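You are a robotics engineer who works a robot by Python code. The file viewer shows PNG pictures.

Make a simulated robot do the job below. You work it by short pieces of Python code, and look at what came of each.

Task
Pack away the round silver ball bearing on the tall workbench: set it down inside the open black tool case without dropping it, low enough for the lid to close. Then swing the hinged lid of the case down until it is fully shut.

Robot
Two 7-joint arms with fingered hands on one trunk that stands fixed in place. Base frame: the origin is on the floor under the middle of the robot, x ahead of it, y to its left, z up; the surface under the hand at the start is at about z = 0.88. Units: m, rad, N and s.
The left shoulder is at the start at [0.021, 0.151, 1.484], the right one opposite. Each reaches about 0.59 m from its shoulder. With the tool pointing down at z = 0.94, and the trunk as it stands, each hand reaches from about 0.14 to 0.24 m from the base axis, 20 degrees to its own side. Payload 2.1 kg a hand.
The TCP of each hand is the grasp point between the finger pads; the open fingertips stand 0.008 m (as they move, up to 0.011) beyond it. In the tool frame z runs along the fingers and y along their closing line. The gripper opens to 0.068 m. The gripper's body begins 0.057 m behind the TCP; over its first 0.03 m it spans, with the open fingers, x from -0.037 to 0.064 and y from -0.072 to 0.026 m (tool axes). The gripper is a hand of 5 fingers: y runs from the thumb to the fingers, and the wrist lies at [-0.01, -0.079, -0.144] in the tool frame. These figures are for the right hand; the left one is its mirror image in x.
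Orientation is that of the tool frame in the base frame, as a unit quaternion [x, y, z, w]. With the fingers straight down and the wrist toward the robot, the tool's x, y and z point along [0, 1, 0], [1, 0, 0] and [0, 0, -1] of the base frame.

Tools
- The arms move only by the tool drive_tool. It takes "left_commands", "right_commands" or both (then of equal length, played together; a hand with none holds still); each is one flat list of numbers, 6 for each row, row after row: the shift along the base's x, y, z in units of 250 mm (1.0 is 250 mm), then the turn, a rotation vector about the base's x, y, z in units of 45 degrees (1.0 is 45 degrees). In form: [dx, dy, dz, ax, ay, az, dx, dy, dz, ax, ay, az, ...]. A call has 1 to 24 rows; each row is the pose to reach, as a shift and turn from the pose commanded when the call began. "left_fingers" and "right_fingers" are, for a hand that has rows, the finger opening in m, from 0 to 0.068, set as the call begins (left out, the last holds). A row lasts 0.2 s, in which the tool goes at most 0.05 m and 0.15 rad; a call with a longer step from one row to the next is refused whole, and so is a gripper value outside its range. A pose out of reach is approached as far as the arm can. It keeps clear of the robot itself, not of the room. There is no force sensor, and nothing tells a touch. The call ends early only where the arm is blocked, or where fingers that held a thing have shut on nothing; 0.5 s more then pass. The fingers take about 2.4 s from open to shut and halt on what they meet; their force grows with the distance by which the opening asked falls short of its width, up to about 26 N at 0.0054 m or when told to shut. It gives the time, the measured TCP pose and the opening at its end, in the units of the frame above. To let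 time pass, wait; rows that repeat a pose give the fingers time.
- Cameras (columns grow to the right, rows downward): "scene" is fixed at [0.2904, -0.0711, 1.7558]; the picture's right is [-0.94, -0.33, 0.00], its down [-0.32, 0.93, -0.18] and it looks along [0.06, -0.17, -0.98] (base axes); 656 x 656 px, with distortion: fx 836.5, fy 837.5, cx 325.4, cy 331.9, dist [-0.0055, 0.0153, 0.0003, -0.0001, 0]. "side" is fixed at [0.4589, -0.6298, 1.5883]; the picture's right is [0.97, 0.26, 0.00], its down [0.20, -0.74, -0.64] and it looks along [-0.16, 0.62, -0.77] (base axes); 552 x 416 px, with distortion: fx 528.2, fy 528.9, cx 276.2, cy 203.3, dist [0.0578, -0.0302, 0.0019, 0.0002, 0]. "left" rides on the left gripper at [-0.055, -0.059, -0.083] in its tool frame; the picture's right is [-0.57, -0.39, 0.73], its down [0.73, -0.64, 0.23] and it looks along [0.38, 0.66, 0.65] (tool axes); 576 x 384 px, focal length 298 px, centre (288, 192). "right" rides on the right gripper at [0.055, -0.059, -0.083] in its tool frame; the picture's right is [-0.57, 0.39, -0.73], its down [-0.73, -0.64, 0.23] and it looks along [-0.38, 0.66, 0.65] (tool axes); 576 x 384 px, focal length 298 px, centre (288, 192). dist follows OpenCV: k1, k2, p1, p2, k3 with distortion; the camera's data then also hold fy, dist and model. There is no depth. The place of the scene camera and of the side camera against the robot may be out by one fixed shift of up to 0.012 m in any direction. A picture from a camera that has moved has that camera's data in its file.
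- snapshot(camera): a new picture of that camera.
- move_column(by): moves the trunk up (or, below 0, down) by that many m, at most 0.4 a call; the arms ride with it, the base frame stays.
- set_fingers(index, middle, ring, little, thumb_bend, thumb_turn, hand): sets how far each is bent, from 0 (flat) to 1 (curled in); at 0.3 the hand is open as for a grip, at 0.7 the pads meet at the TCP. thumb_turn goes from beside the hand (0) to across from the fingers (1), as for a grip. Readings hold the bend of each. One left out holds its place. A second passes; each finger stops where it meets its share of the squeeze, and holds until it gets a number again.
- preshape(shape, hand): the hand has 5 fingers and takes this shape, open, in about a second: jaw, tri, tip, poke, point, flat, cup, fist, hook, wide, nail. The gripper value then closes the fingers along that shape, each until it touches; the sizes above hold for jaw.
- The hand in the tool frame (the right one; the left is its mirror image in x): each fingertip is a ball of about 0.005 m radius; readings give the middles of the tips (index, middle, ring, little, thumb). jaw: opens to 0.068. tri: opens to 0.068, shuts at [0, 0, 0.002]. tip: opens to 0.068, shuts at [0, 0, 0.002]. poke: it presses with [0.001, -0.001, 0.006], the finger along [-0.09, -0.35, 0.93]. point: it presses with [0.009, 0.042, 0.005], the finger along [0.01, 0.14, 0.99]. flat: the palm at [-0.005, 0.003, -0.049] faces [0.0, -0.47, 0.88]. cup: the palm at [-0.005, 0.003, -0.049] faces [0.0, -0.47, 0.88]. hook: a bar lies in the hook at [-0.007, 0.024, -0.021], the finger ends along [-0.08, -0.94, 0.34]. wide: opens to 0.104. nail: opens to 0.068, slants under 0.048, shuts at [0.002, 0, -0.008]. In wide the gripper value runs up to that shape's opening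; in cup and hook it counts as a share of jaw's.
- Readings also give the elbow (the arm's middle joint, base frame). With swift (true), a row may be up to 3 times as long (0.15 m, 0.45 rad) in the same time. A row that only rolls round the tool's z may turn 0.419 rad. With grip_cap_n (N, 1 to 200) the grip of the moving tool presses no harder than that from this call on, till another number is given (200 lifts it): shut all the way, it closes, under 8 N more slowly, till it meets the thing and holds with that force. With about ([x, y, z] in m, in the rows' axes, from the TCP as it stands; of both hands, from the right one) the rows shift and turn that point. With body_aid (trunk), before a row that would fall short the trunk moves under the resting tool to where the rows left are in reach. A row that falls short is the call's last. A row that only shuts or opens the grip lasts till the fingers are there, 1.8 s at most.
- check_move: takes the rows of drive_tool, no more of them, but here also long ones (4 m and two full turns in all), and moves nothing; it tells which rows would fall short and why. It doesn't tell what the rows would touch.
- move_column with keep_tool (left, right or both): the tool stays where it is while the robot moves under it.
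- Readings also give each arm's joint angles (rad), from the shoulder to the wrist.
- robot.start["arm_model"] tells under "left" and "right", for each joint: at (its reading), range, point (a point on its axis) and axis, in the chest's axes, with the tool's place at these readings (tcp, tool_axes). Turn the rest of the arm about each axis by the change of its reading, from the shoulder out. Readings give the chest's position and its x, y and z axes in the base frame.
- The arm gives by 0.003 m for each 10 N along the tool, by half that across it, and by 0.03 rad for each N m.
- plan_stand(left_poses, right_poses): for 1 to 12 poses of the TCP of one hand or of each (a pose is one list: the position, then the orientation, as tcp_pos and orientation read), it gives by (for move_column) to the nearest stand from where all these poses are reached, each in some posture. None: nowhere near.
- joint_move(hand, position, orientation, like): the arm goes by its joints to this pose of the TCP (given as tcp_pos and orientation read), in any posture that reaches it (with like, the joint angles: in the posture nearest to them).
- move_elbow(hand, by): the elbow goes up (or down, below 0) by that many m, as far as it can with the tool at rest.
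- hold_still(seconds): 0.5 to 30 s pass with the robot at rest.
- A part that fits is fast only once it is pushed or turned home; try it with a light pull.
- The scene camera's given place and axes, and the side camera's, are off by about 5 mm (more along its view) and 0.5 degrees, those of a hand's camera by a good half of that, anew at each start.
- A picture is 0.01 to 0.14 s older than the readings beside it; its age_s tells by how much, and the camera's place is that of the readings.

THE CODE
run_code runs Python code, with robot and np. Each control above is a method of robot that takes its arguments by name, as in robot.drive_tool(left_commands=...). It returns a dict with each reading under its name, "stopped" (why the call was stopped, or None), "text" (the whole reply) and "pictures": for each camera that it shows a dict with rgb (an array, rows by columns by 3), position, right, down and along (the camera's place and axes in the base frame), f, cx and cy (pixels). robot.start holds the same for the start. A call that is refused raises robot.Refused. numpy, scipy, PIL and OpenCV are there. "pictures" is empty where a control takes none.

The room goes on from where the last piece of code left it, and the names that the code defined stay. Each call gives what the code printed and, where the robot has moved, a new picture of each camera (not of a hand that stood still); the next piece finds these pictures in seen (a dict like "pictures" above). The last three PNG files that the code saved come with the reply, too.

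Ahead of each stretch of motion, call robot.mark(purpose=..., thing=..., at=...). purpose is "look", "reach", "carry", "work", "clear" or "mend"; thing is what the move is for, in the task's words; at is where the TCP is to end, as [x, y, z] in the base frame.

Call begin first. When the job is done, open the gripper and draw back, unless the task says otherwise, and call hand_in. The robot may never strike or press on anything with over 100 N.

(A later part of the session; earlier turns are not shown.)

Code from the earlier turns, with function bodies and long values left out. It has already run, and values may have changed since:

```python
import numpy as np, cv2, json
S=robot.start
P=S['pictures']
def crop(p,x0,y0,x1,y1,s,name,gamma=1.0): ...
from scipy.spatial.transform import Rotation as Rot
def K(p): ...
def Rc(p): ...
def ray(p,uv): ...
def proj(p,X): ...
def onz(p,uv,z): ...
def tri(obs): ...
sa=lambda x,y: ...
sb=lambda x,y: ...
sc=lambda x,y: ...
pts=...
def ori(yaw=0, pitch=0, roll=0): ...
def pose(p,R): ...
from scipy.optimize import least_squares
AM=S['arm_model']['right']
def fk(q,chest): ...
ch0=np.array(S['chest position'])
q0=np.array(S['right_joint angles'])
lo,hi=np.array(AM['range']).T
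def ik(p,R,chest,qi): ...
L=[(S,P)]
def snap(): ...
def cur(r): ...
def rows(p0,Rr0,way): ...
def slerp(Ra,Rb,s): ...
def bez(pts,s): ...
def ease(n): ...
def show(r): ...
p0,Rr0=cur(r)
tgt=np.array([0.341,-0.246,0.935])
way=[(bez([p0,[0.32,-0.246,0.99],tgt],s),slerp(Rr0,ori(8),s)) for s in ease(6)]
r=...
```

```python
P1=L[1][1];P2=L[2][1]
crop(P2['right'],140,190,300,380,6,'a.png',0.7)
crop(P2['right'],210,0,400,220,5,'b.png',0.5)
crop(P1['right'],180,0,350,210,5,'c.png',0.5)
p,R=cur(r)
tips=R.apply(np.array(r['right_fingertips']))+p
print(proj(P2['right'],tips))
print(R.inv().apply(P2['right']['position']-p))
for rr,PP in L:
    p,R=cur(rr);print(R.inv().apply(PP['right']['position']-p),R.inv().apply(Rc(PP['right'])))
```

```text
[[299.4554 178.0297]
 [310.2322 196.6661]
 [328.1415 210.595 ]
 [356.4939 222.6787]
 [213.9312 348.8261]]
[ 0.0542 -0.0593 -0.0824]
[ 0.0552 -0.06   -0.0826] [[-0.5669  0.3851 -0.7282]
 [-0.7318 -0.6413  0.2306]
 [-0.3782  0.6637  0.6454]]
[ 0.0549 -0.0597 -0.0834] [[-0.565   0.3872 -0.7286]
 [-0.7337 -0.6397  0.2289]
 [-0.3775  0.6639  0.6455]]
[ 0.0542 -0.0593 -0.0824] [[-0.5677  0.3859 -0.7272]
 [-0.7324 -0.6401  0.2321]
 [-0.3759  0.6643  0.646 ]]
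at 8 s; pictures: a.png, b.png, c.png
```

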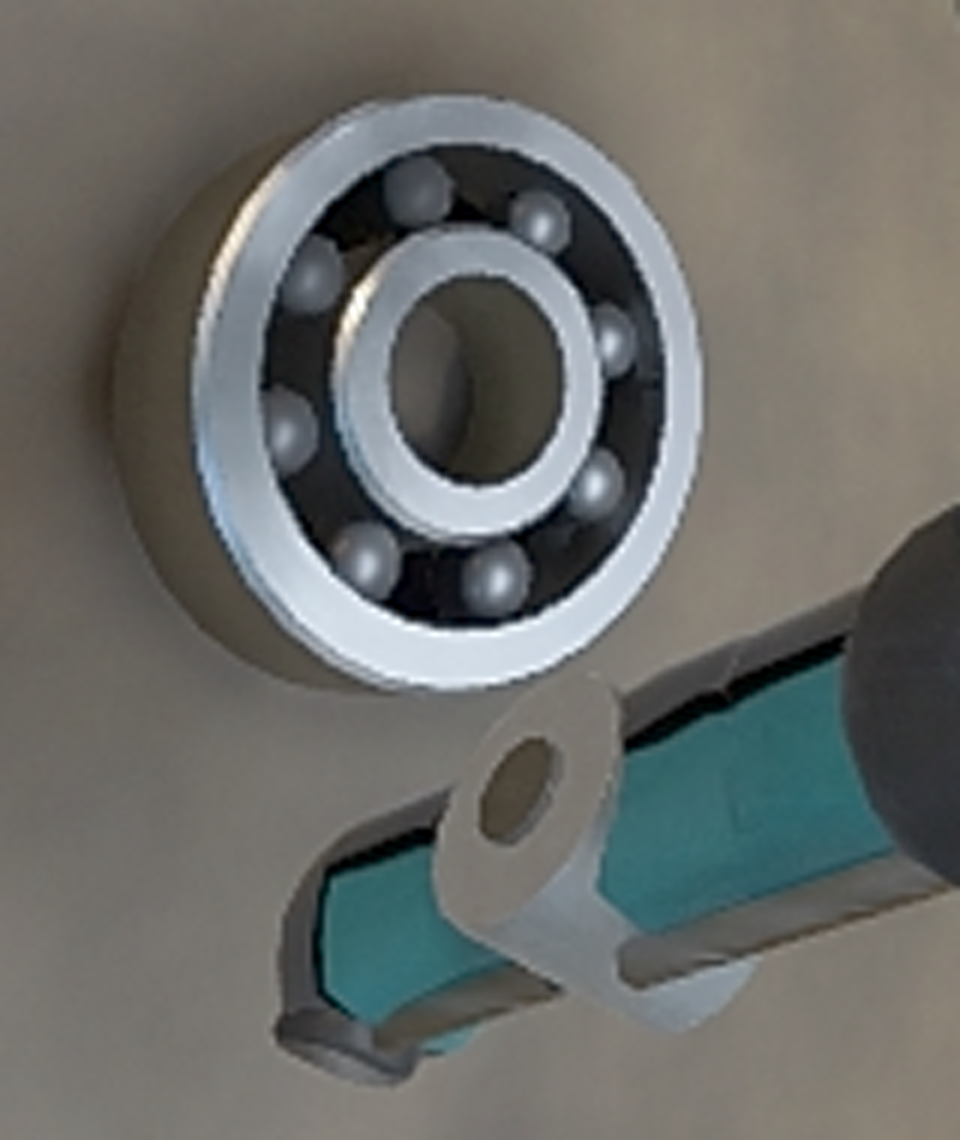

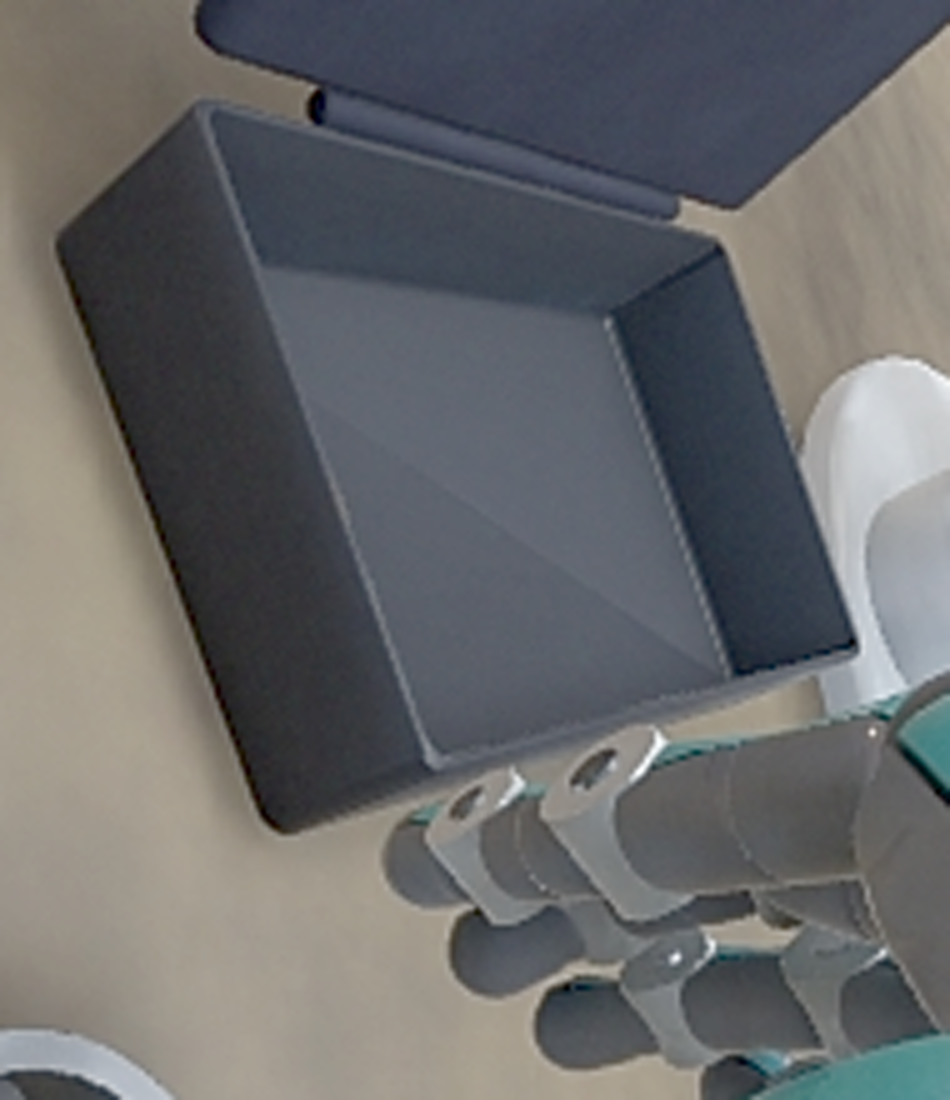

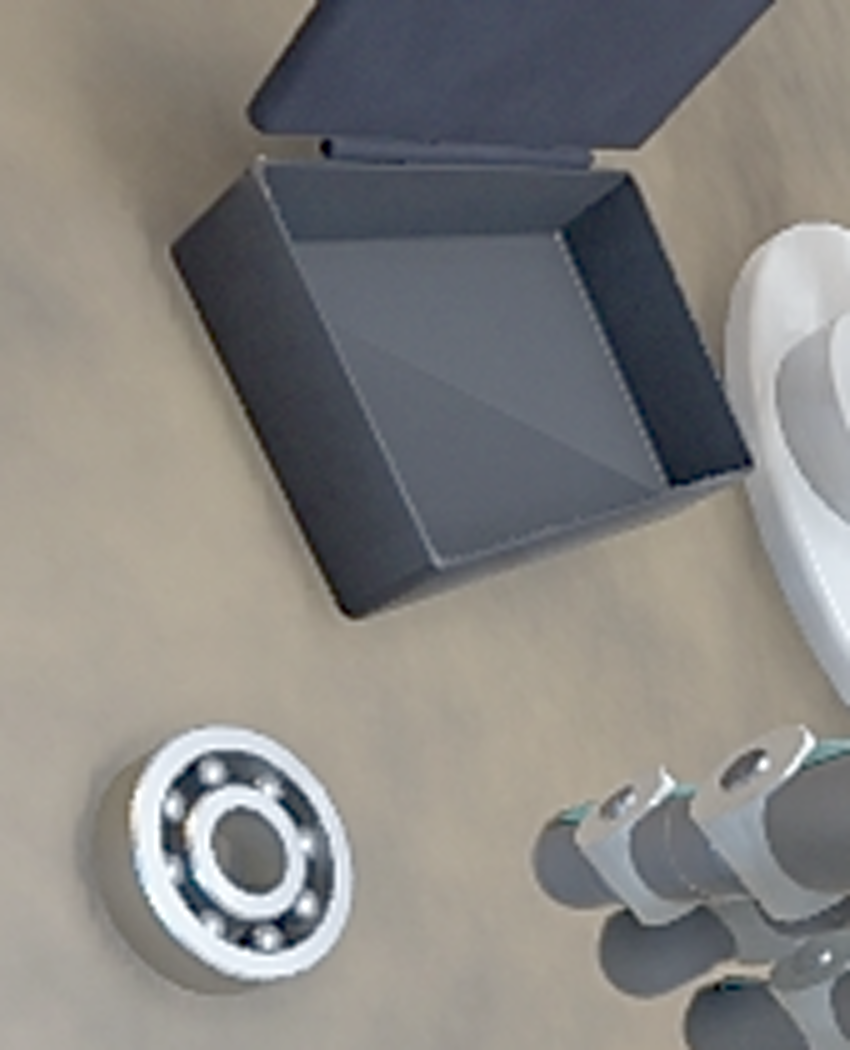

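```python
def mk(x0,y0,s): return lambda x,y:(x0+(x+.5)/s-.5,y0+(y+.5)/s-.5)
a2=mk(140,190,6);b2=mk(210,0,5);c1=mk(180,0,5)
cams={'scene':P['scene'],'side':P['side'],'r0':P['right'],'r1':P1['right'],'r2':P2['right']}
obs=[]
for k,(a,b,c) in pts.items():
    obs+=[(k,'scene',sa(*a)),(k,'side',sb(*b)),(k,'r0',sc(*c))]
obs+=[('botHN','r0',sc(159,398)),('botFF','side',sb(872,810))]
obs+=[(k,'r1',c1(*v)) for k,v in dict(bear=(249,849),rimFN=(440,570),rimFF=(753,466),rimHF=(632,171),rimHN=(257,157),botFN=(349,622),botHN=(169,250),floorHF=(558,232)).items()]
obs+=[(k,'r2',b2(*v)) for k,v in dict(rimFN=(434,770),rimFF=(860,652),rimHF=(721,241),rimHN=(200,99),botFN=(274,840),botHN=(54,242),floorHF=(609,317)).items()]
obs+=[('bear','r2',a2(479,379))]
top=[('r2',a2(*v)) for v in [(450,95),(560,124),(650,208),(703,370),(680,500),(600,625),(450,691),(330,660),(240,565),(193,400),(215,265),(300,145)]]
bot=[('r2',a2(*v)) for v in [(113,410),(130,300),(190,200),(140,530),(200,622),(290,682)]]
def adj(p,d):
    q=dict(p);R=Rc(p);R2=Rot.from_rotvec(d[3:]).as_matrix()@R
    q['position']=np.array(p['position'])+R.T@d[:3];q['right'],q['down'],q['along']=R2;return q
tipobs=[b2(428,862),b2(497,950),b2(580,1023),a2(385,935)]
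def unpack(x):
    g=dict(zip(['cx','cy','yaw','L','W','H','z0','bx','by','bR','bh','fl','lv','lz'],x[:14]))
    C={'scene':adj(cams['scene'],x[14:20]),'side':adj(cams['side'],x[20:26])}
    for i in range(3): C['r%d'%i]=adj(cams['r%d'%i],x[26:32]+x[32+6*i:38+6*i])
    return g,C
def model(g):
    u=np.array([np.cos(g['yaw']),np.sin(g['yaw']),0]);v=np.array([-u[1],u[0],0]);c=np.array([g['cx'],g['cy'],g['z0']]);z=np.array([0,0,1.])
    M={}
    for n,sv in (('F',-1),('H',1)):
        for m,su in (('N',-1),('F',1)):
            M['bot'+n+m]=c+su*u*g['L']/2+sv*v*g['W']/2;M['rim'+n+m]=M['bot'+n+m]+z*g['H']
    M['floorHF']=M['botHF']-0.0025*(u+v)+z*g['fl']
    M['lidN']=c-u*g['L']/2+v*g['lv']+z*g['lz'];M['lidF']=M['lidN']+u*g['L']
    M['bear']=np.array([g['bx'],g['by'],g['z0']+g['bh']]);return M
def res(x,wt=1):
    g,C=unpack(x);M=model(g);o=[]
    for k,c,uv in obs: o+=list((proj(C[c],M[k])[0]-uv)/(0.4 if k=='bear' else 0.8))
    for lst,z in ((top,g['z0']+g['bh']-0.0005),(bot,g['z0']+0.0005)):
        for c,uv in lst: o.append((np.linalg.norm(onz(C[c],uv,z)[:2]-M['bear'][:2])-g['bR'])/0.0004)
    cc=adj(cams['r2'],x[26:32])
    o+=list((wt*(proj(cc,tips)-np.array(tipobs))/np.array([[3],[3],[3],[6]])).ravel())
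    s=np.r_[[0.006]*3,[0.007]*3]
    o+=list(x[14:20]/s)+list(x[20:26]/s)+list(x[26:32]/np.r_[[0.002]*3,[0.004]*3])+list(x[32:50]/np.tile(np.r_[[0.0005]*3,[0.0015]*3],3))
    return np.array(o)
x0=np.r_[0.493,-0.217,-0.32,0.143,0.082,0.03,0.88,0.342,-0.247,0.023,0.014,0.003,0.06,0.117,np.zeros(36)]
for wt in (0,1):
    f=least_squares(res,x0,x_scale=0.001,args=(wt,));g,C=unpack(f.x)
    sd=np.sqrt(np.diag(np.linalg.inv(f.jac.T@f.jac)))
    print(wt,f.cost,{k:(round(v,4),round(s,4)) for (k,v),s in zip(g.items(),sd)});print(f.x[14:32].reshape(3,6))
    print(proj(adj(cams['r2'],f.x[26:32]),tips)-np.array(tipobs))
XF=f.x
```

```text
Traceback (most recent call last):
  File "code8", line 44, in <module>
    f=least_squares(res,x0,x_scale=0.001,args=(wt,));g,C=unpack(f.x)
  File "code8", line 38, in res
    o+=list((wt*(proj(cc,tips)-np.array(tipobs))/np.array([[3],[3],[3],[6]])).ravel())
                 ~~~~~~~~~~~~~^~~~~~~~~~~~~~~~~
ValueError: operands could not be broadcast together with shapes (5,2) (4,2)
at 8 s; pictures: none, as the robot has not moved
```

```python
tips=tips[[0,1,2,4]]
for wt in (0,1):
    f=least_squares(res,x0,x_scale=0.001,args=(wt,));g,C=unpack(f.x)
    sd=np.sqrt(np.diag(np.linalg.inv(f.jac.T@f.jac)))
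    print(wt,f.cost,{k:(round(float(v),4),round(float(s),4)) for (k,v),s in zip(g.items(),sd)});print(f.x[14:32].reshape(3,6))
    print(proj(adj(cams['r2'],f.x[26:32]),tips)-np.array(tipobs))
XF=f.x
```

```text
0 23.910182763968848 {'cx': (0.4943, 0.0022), 'cy': (-0.2161, 0.002), 'yaw': (-0.3145, 0.0037), 'L': (0.1427, 0.0007), 'W': (0.0816, 0.0005), 'H': (0.0291, 0.0005), 'z0': (0.8846, 0.0023), 'bx': (0.3433, 0.0019), 'by': (-0.2456, 0.0019), 'bR': (0.0232, 0.0002), 'bh': (0.0131, 0.0005), 'fl': (0.0045, 0.0008), 'lv': (0.0621, 0.0006), 'lz': (0.1131, 0.001)}
[[-0.0009 -0.0002 -0.0039  0.0021  0.002   0.0049]
 [ 0.0009 -0.0011  0.0038 -0.0006 -0.0009 -0.0042]
 [ 0.0003 -0.0003  0.0006  0.0015 -0.0027 -0.0018]]
[[ 2.9219  6.0528]
 [-0.0063  7.1297]
 [ 1.3976  6.4698]
 [ 8.2587  5.0668]]
1 25.96356427033488 {'cx': (0.4939, 0.0017), 'cy': (-0.2189, 0.0011), 'yaw': (-0.3149, 0.0037), 'L': (0.1428, 0.0007), 'W': (0.0816, 0.0005), 'H': (0.0291, 0.0005), 'z0': (0.8841, 0.0017), 'bx': (0.3428, 0.0014), 'by': (-0.2483, 0.0011), 'bR': (0.0232, 0.0002), 'bh': (0.0131, 0.0005), 'fl': (0.0045, 0.0008), 'lv': (0.0622, 0.0006), 'lz': (0.1131, 0.001)}
[[-0.0002 -0.0015 -0.0033  0.0011  0.0014  0.0044]
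 [ 0.0002  0.0002  0.0025  0.0006 -0.0004 -0.0048]
 [ 0.0011  0.0022  0.0014  0.002  -0.0031 -0.0021]]
[[ 1.0911  0.5759]
 [-1.71    1.9543]
 [-0.1865  1.4381]
 [ 4.7335 -2.0374]]
at 8 s; pictures: none, as the robot has not moved
```

```python
robot.mark(purpose="reach",thing="round silver ball bearing",at=[0.3427,-0.2475,0.896])
r=robot.preshape(shape='tri',hand='right');show(r)
p0,Rr0=cur(r)
tgt=np.array([0.3427,-0.2475,0.8965])
way=[(bez([p0,[tgt[0],tgt[1],0.92],tgt],s),slerp(Rr0,ori(8),s)) for s in ease(5)]
r=robot.drive_tool(right_commands=rows(p0,Rr0,way),right_fingers=0.06);show(r)
L.append((r,snap()))
crop(L[-1][1]['right'],170,130,390,384,4,'a.png',0.7)
crop(L[-1][1]['side'],210,240,330,330,8,'b.png',0.7)
```

```text
stopped None
t 8.9
right_tcp_pos [0.3392, -0.2448, 0.9343]
right_orientation [0.655, 0.755, -0.002, 0.002]
right_opening 0.0642
right_shape tri
right_bend [0.31, 0.3, 0.94, 0.91, 0.33, 0.97]
right_fingertips [[0.0061, 0.0384, 0.0023], [-0.006, 0.0398, 0.0026], [-0.0162, -0.005, -0.0344], [-0.0235, -0.0061, -0.0362], [0.0, -0.0391, 0.0006]]
right_joint angles [0.199, 1.004, -0.079, 2.073, 0.874, -1.278, 0.339]
right_elbow [0.0746, -0.3372, 1.0265]
left_tcp_pos [0.2071, -0.0053, 0.8051]
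chest position [0.0189, -0.0021, 1.1427]
stopped None
t 10.3
right_tcp_pos [0.3425, -0.2467, 0.8946]
right_orientation [0.655, 0.755, -0.002, 0.002]
right_opening 0.0618
right_shape tri
right_bend [0.35, 0.34, 0.95, 0.96, 0.35, 0.98]
right_fingertips [[0.0057, 0.0317, 0.0039], [-0.0058, 0.0349, 0.003], [-0.0163, -0.0055, -0.035], [-0.0235, -0.0049, -0.0412], [-0.0005, -0.0354, 0.002]]
right_joint angles [0.148, 0.941, -0.133, 1.972, 0.794, -1.152, 0.284]
right_elbow [0.0689, -0.3245, 1.0138]
left_tcp_pos [0.2071, -0.0053, 0.805]
chest position [0.0189, -0.002, 1.1427]
at 10 s; pictures: scene, right, side, a.png, b.png
```

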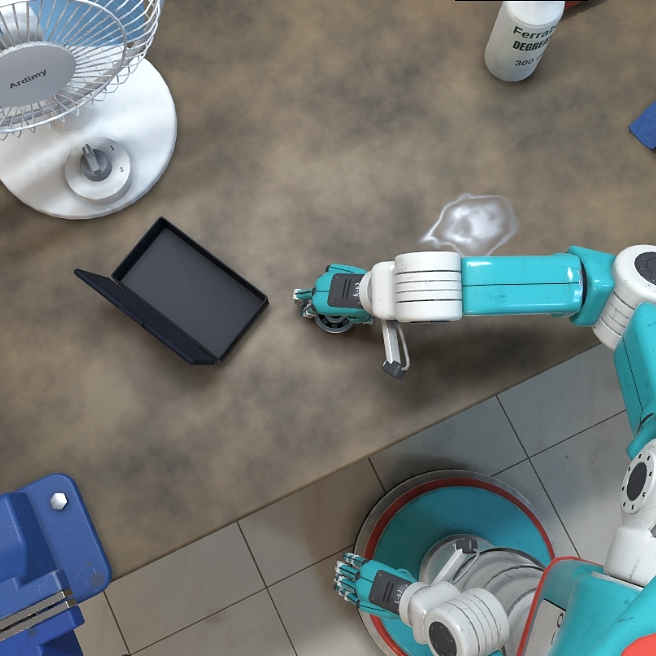

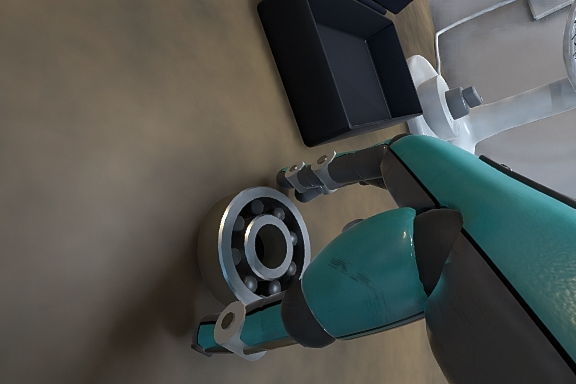

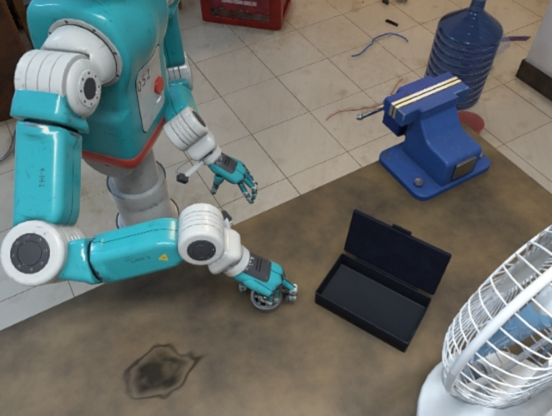

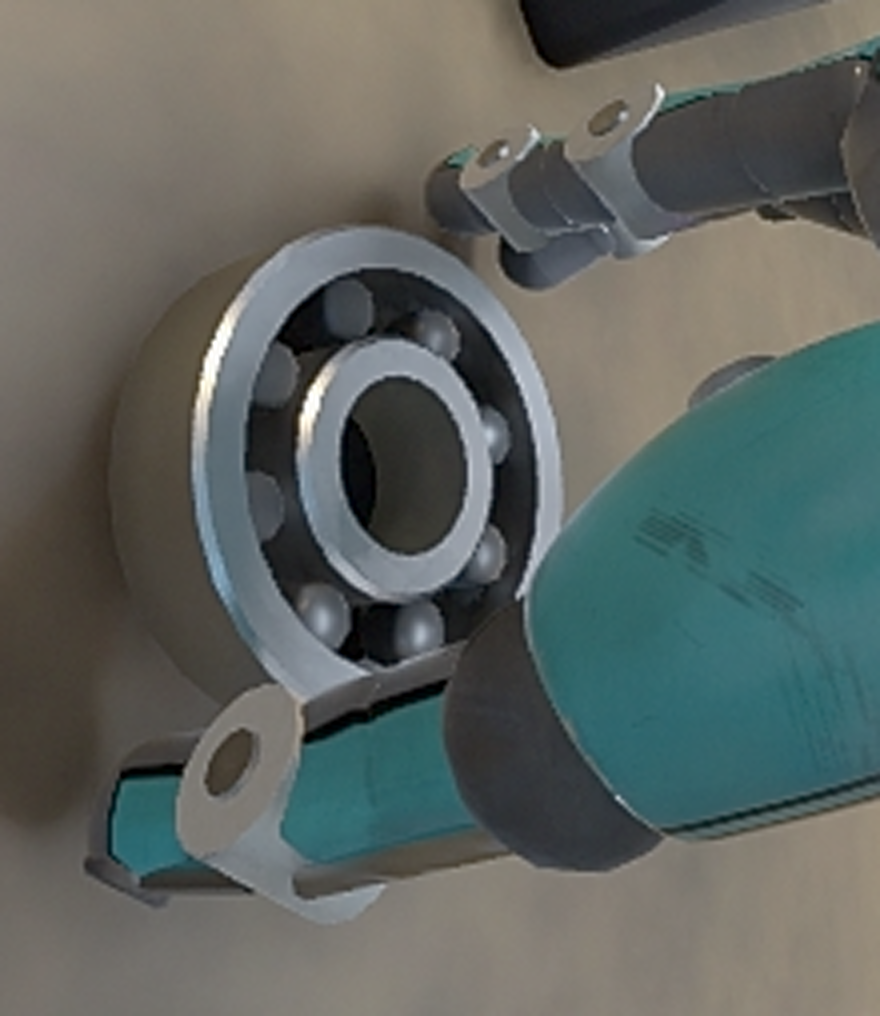

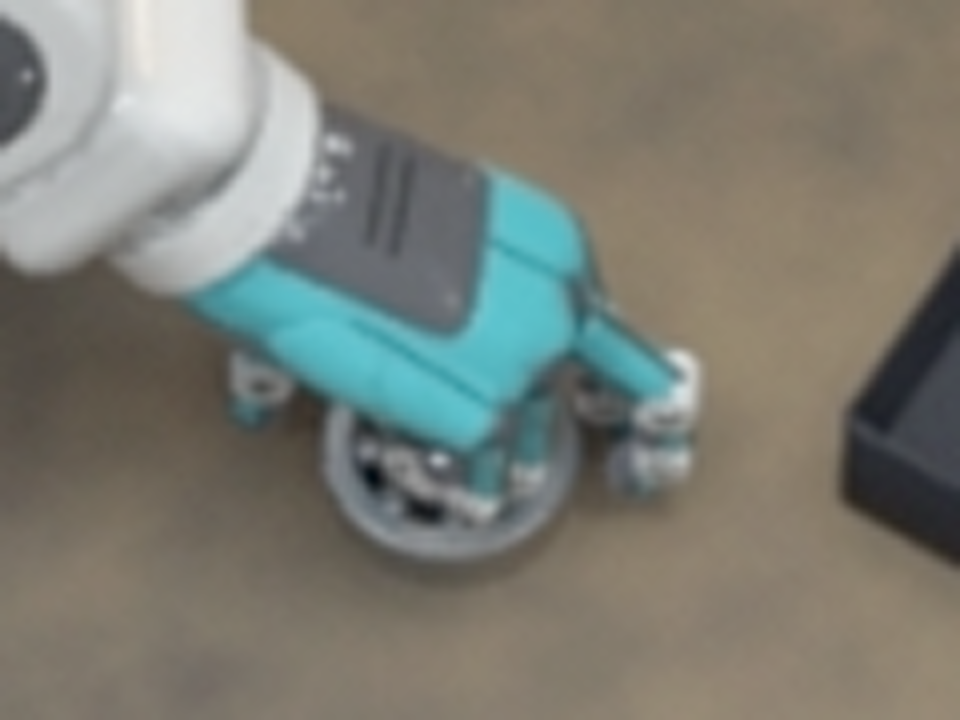

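```python
a3=mk(170,130,4)
def bearfit(rr,pic,top_uv,cen_uv):
    cc=adj(pic,XF[26:32])
    def f(x): return [(np.linalg.norm(onz(cc,uv,x[2]-0.0005)[:2]-x[:2])-g['bR'])*1000 for uv in top_uv]+list((onz(cc,cen_uv,x[2])[:2]-x[:2])*1000)
    p,R=cur(rr);s=least_squares(f,p);print(s.x,s.fun,'tool',R.inv().apply(s.x-p));return s.x
bearfit(r,L[-1][1]['right'],[a3(*v) for v in [(355,226),(440,250),(520,335),(563,500),(280,250),(215,335),(192,460),(210,570),(260,665)]],a3(406,461))
```

```text
[ 0.3411 -0.2491  0.8983] [-0.2048 -0.2874  0.0129  0.2956  0.0922  0.0946 -0.0194 -0.0345  0.035   0.1593  0.3978] tool [-0.0022 -0.0017 -0.0037]
at 10 s; pictures: none, as the robot has not moved
```

```python
p0,Rr0=cur(r)
r=robot.drive_tool(right_commands=rows(p0,Rr0,[(p0+[-0.0005,-0.0015,0.0],Rr0)]*4),right_fingers=0.0,grip_cap_n=12);show(r)
L.append((r,snap()))
crop(L[-1][1]['right'],170,130,390,384,4,'a.png',0.7)
crop(L[-1][1]['side'],210,240,330,330,8,'b.png',0.7)
```

```text
stopped None
t 11.6
right_tcp_pos [0.3424, -0.2484, 0.8949]
right_orientation [0.655, 0.755, -0.002, 0.002]
right_opening 0.0458
right_shape tri
right_bend [0.38, 0.42, 0.97, 0.98, 0.49, 0.99]
right_fingertips [[0.0048, 0.0303, 0.0043], [-0.0055, 0.0285, 0.0035], [-0.0163, -0.0054, -0.0385], [-0.0242, -0.005, -0.0422], [0.0005, -0.0236, 0.0015]]
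right_joint angles [0.141, 0.946, -0.126, 1.972, 0.799, -1.148, 0.281]
right_elbow [0.0704, -0.3264, 1.0124]
left_tcp_pos [0.2071, -0.0053, 0.8049]
chest position [0.0188, -0.0021, 1.1427]
at 12 s; pictures: scene, right, side, a.png, b.png
```

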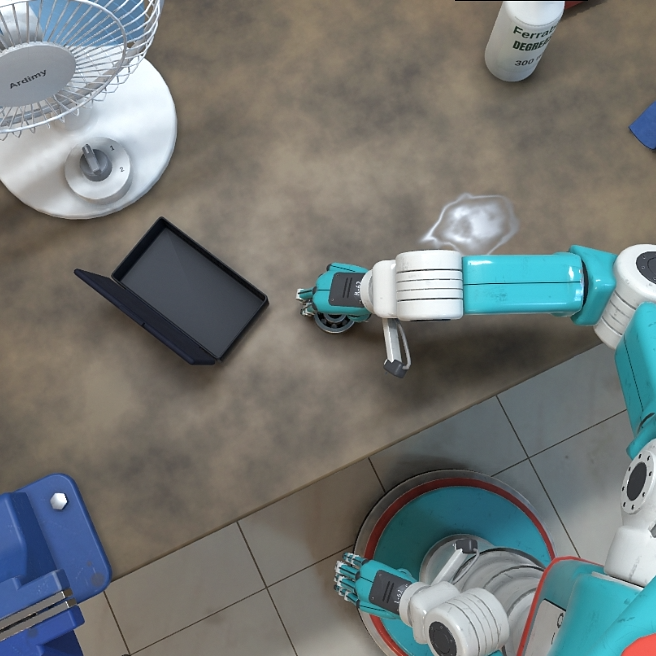

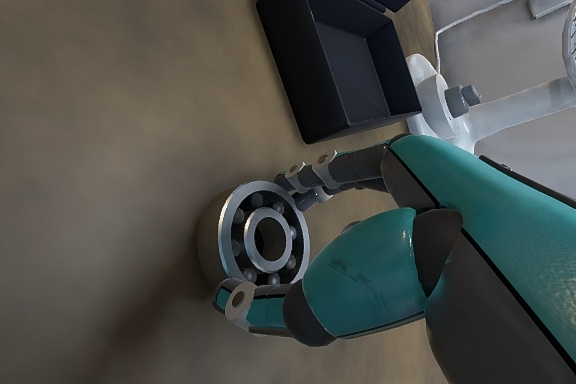

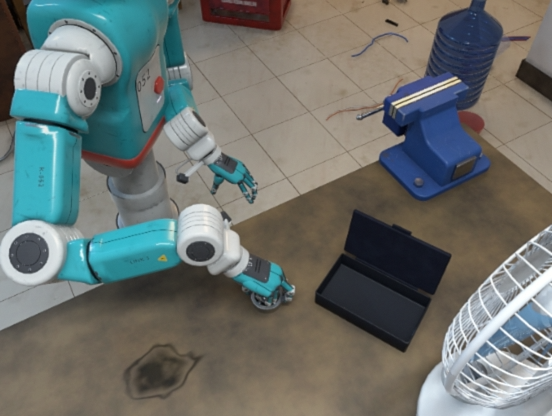

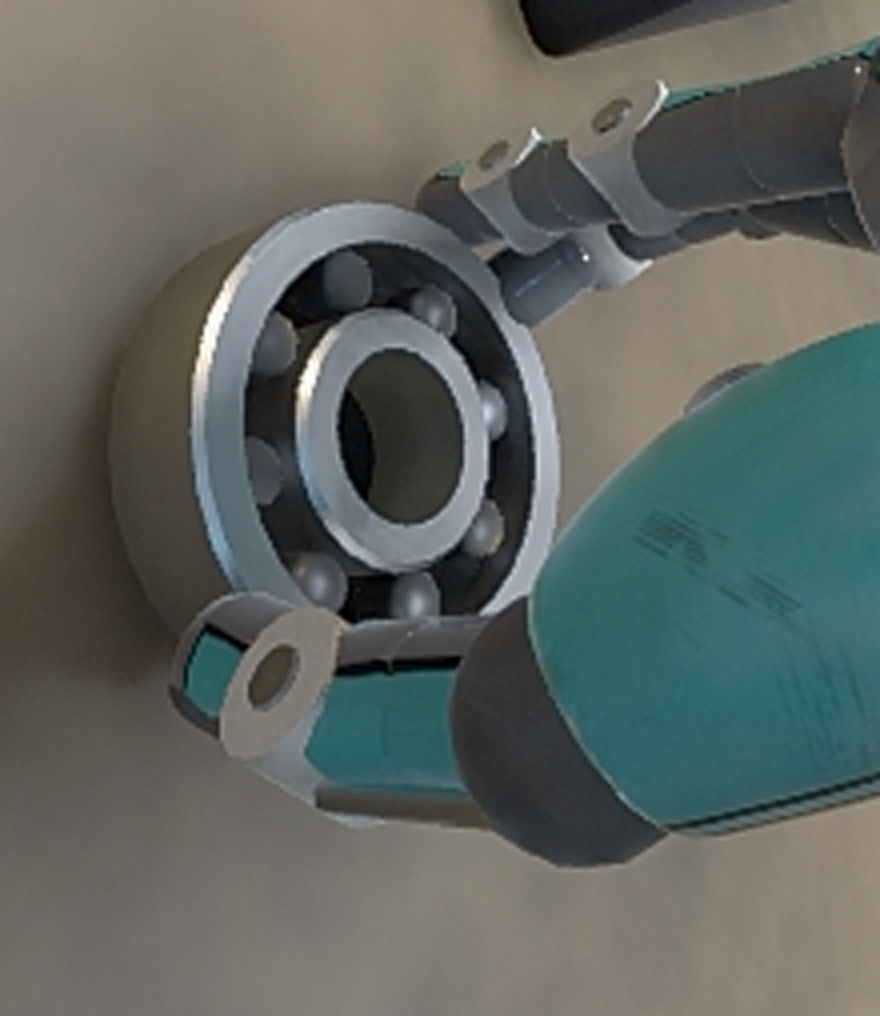

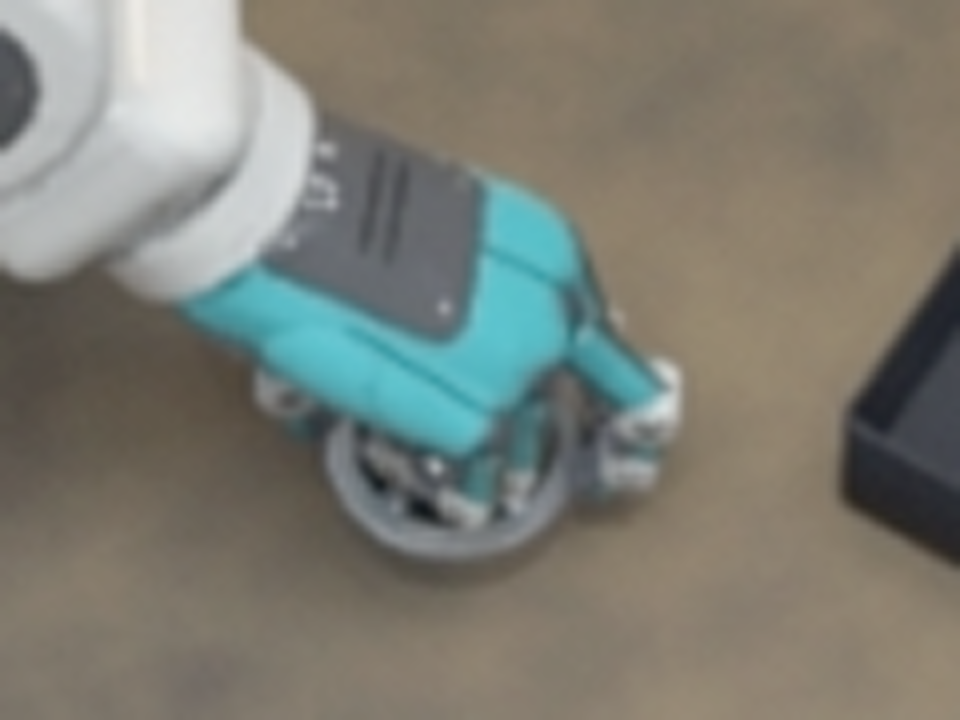

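```python
U=np.array([np.cos(g['yaw']),np.sin(g['yaw']),0]);V=np.array([-U[1],U[0],0]);Z=np.array([0,0,1.]);CC=np.array([g['cx'],g['cy'],0])
def cf(u,v,z): return CC+u*U+v*V+z*Z
def tocf(p): p=np.atleast_2d(p)-CC; return np.c_[p@U,p@V,p@Z]
place=cf(-0.012,-0.001,0.899);print(place)
robot.mark(purpose="carry",thing="round silver ball bearing",at=[float(x) for x in place])
p0,Rr0=cur(r);zg=p0[2]
r=robot.drive_tool(right_commands=rows(p0,Rr0,[(p0+[0,0,d],Rr0) for d in (0.002,0.008,0.018)]));show(r)
L.append((r,snap()))
crop(L[-1][1]['right'],170,130,390,384,4,'a.png',0.7)
crop(L[-1][1]['side'],210,240,330,330,8,'b.png',0.7)
```

```text
[ 0.4822 -0.2161  0.899 ]
stopped None
t 12.7
right_tcp_pos [0.3419, -0.2469, 0.9134]
right_orientation [0.655, 0.755, -0.002, 0.002]
right_opening 0.0426
right_shape tri
right_bend [0.39, 0.43, 1.0, 1.0, 0.53, 0.99]
right_fingertips [[0.0058, 0.0286, 0.004], [-0.0055, 0.0285, 0.0035], [-0.0164, -0.0046, -0.0412], [-0.0239, -0.005, -0.0448], [0.0005, -0.0236, 0.0015]]
right_joint angles [0.166, 0.976, -0.103, 2.014, 0.838, -1.203, 0.302]
right_elbow [0.0753, -0.3304, 1.0202]
left_tcp_pos [0.2071, -0.0053, 0.8049]
chest position [0.0191, -0.0022, 1.1427]
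at 13 s; pictures: scene, right, side, a.png, b.png
```

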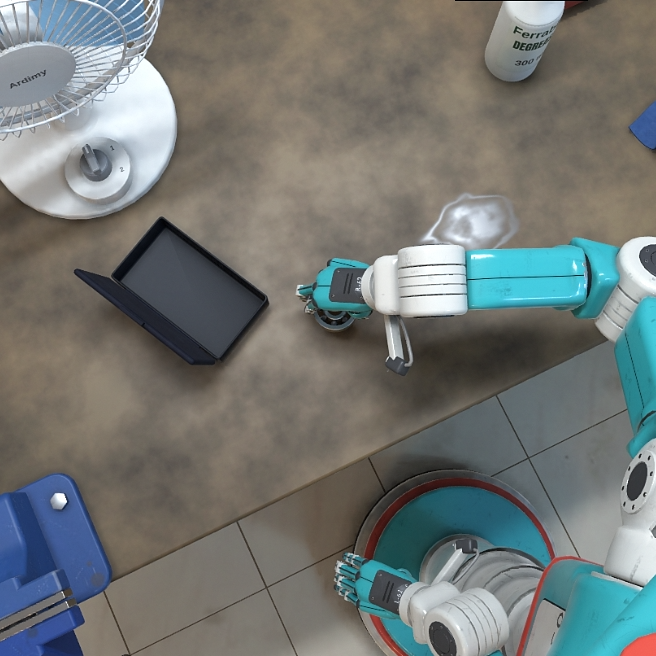

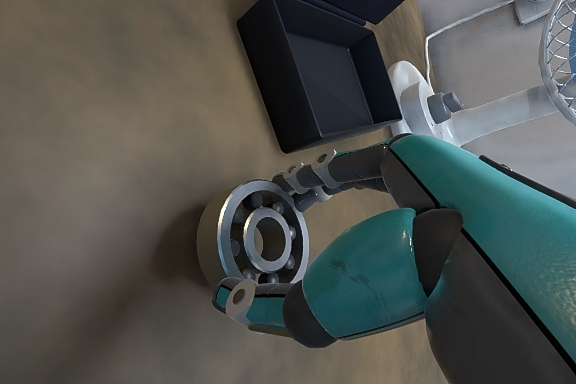

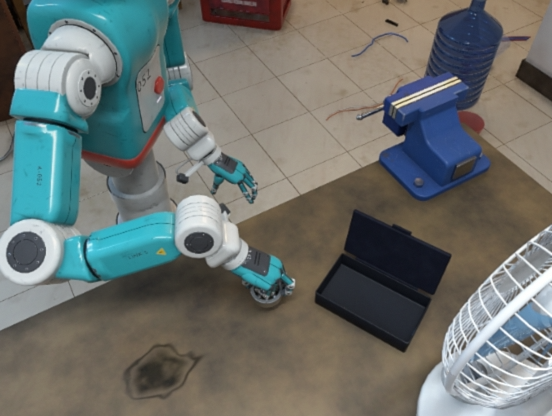

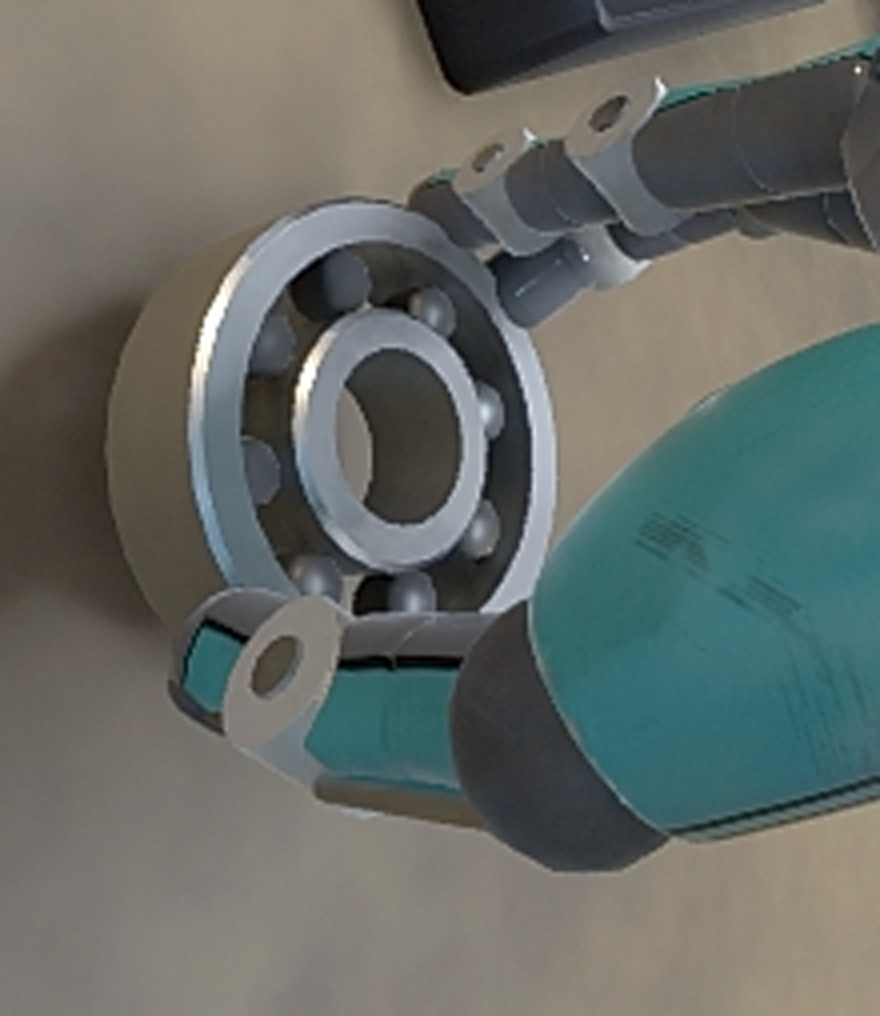

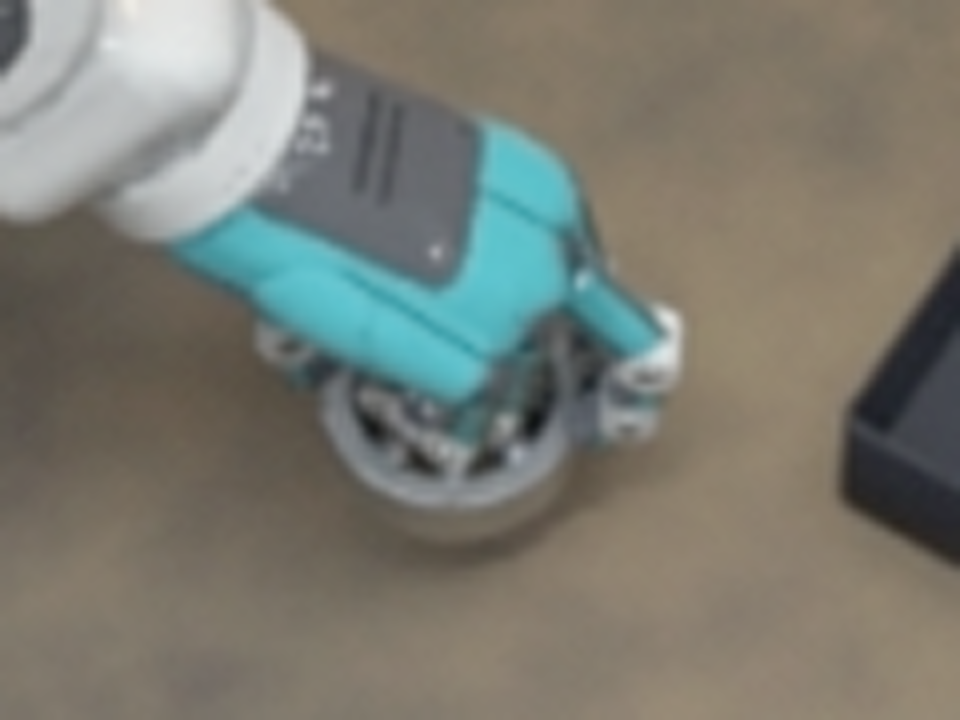

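```python
p0,Rr0=cur(r)
tgt=cf(-0.012,-0.002,0.925)
way=[(bez([p0,[0.345,-0.247,0.968],[0.475,-0.222,0.972],tgt],s),Rr0) for s in ease(10)]
print(np.array([w[0] for w in way]))
cmd=rows(p0,Rr0,way);c=robot.check_move(right_commands=cmd);print(c['text'])
if 'every row is in reach' in c['text']:
    r=robot.drive_tool(right_commands=cmd);show(r)
    L.append((r,snap()))
    crop(L[-1][1]['right'],60,0,440,384,3,'a.png',0.5)
    crop(L[-1][1]['side'],280,190,470,370,5,'b.png',0.7)
```

```text
[[ 0.3436 -0.2467  0.9222]
 [ 0.3502 -0.2455  0.9336]
 [ 0.3641 -0.243   0.9448]
 [ 0.385  -0.2389  0.9533]
 [ 0.4105 -0.2339  0.9573]
 [ 0.4361 -0.2285  0.9563]
 [ 0.4576 -0.2238  0.9507]
 [ 0.4722 -0.2203  0.942 ]
 [ 0.4796 -0.2181  0.9325]
 [ 0.4819 -0.2171  0.925 ]]
every row is in reach
right fingertips at the last pose, as now bent (base frame): [[0.509, -0.209, 0.922], [0.511, -0.221, 0.923], [0.479, -0.235, 0.966], [0.48, -0.243, 0.97], [0.459, -0.221, 0.923]]
stopped None
t 15.1
right_tcp_pos [0.483, -0.2193, 0.925]
right_orientation [0.656, 0.754, 0.001, 0.001]
right_opening 0.0425
right_shape tri
right_bend [0.4, 0.43, 1.0, 1.0, 0.53, 0.99]
right_fingertips [[0.0069, 0.0281, 0.0056], [-0.0046, 0.0272, 0.0029], [-0.0172, -0.0037, -0.0427], [-0.024, -0.0033, -0.0471], [0.0005, -0.0236, 0.0015]]
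right_joint angles [0.963, 0.527, -0.48, 1.115, 0.721, -1.175, 0.002]
right_elbow [0.2039, -0.2496, 1.038]
left_tcp_pos [0.2071, -0.0053, 0.8049]
chest position [0.0205, -0.0018, 1.1445]
at 15 s; pictures: scene, right, side, a.png, b.png
```

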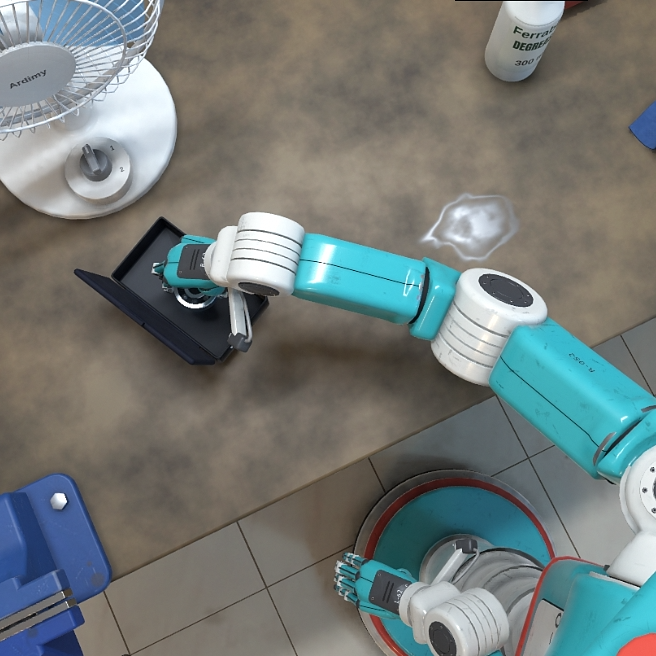

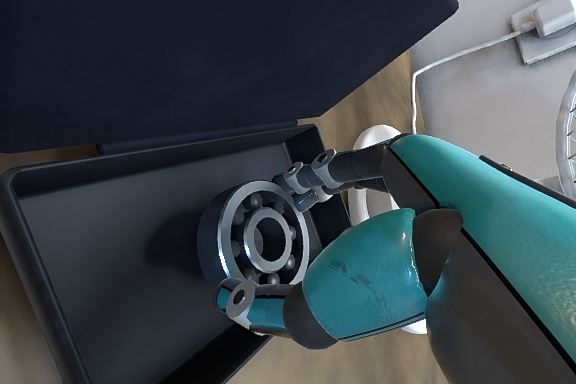

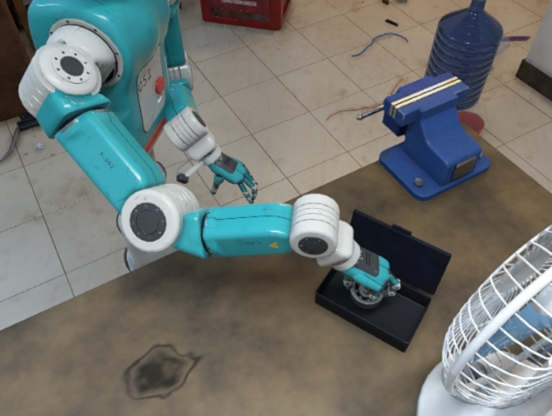

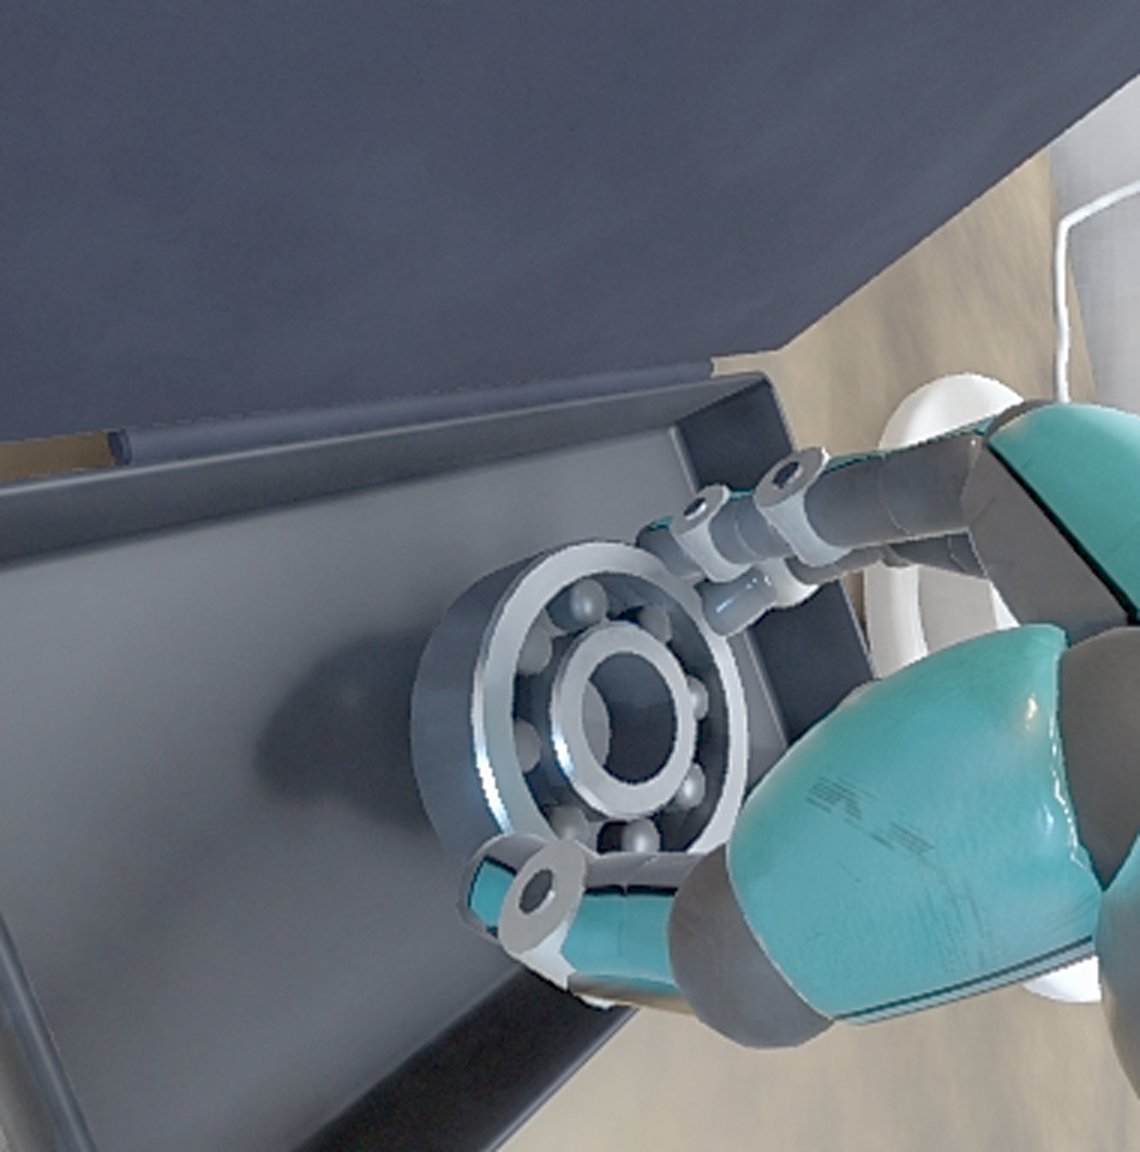

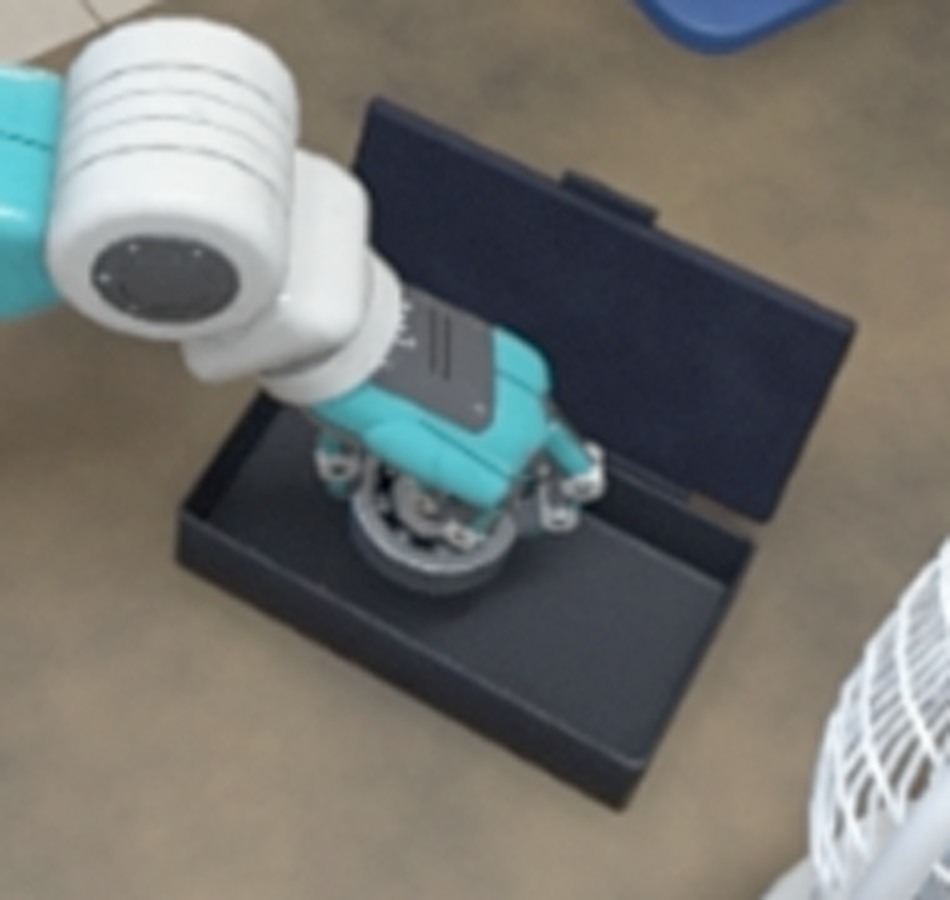

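```python
a4=mk(60,0,3)
C['r4']=adj(L[-1][1]['right'],XF[26:32])
for n,o in dict(floor=[('r1',c1(558,232)),('r2',b2(609,317)),('r4',a4(673,427)),('side',sb(978,585))],
  rimHF=[('r1',c1(632,171)),('r2',b2(721,241)),('r4',a4(768,371)),('side',sb(1004,542))],
  hingeN=[('r1',c1(326,148)),('r2',b2(317,106)),('r4',a4(118,447)),('r0',sc(268,324)),('side',sb(628,341))],
  hingeF=[('r1',c1(590,159)),('r2',b2(675,208)),('r4',a4(710,367)),('r0',sc(533,272)),('side',sb(941,497))]).items():
    X,e=tri([(C[c],uv) for c,uv in o]);print(n,tocf(X),e)
p0,Rr0=cur(r)
tgt=cf(-0.011,-0.002,zg+0.003)
way=[(p0+(tgt-p0)*s,Rr0) for s in (0.25,0.55,0.78,0.92,1.0)]
r=robot.drive_tool(right_commands=rows(p0,Rr0,way));show(r)
L.append((r,snap()))
crop(L[-1][1]['right'],60,0,440,384,3,'a.png',0.5)
crop(L[-1][1]['side'],280,190,470,370,5,'b.png',0.7)
```

```text
floor [[0.0692 0.0388 0.888 ]] [array([ 0.2, -0. ]), array([-0. ,  0.4]), array([-0.1, -1.2]), array([-0.3,  0.2])]
rimHF [[0.0712 0.0406 0.9135]] [array([0. , 0.1]), array([0.2, 0.3]), array([-0.5, -0.2]), array([ 0.1, -0.2])]
hingeN [[-0.0502  0.0432  0.9146]] [array([0.3, 0.2]), array([-0.1,  0.5]), array([-1.3, -2.7]), array([0. , 0.5]), array([ 0.1, -0.1])]
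hingeF [[0.0507 0.0433 0.915 ]] [array([ 0.3, -0.4]), array([0.2, 0.4]), array([-0.2, -1.5]), array([-0.2,  0.6]), array([0.1, 0. ])]
stopped None
t 16.4
right_tcp_pos [0.4829, -0.2163, 0.8992]
right_orientation [0.656, 0.755, 0.002, 0.001]
right_opening 0.0425
right_shape tri
right_bend [0.4, 0.43, 1.0, 1.0, 0.53, 0.99]
right_fingertips [[0.0069, 0.0281, 0.0056], [-0.0046, 0.0272, 0.0029], [-0.0172, -0.0037, -0.0427], [-0.024, -0.0033, -0.0471], [0.0005, -0.0236, 0.0015]]
right_joint angles [0.922, 0.503, -0.485, 1.059, 0.707, -1.087, -0.019]
right_elbow [0.1981, -0.2461, 1.0301]
left_tcp_pos [0.207, -0.0053, 0.805]
chest position [0.0202, -0.0018, 1.1446]
at 16 s; pictures: scene, right, side, a.png, b.png
```

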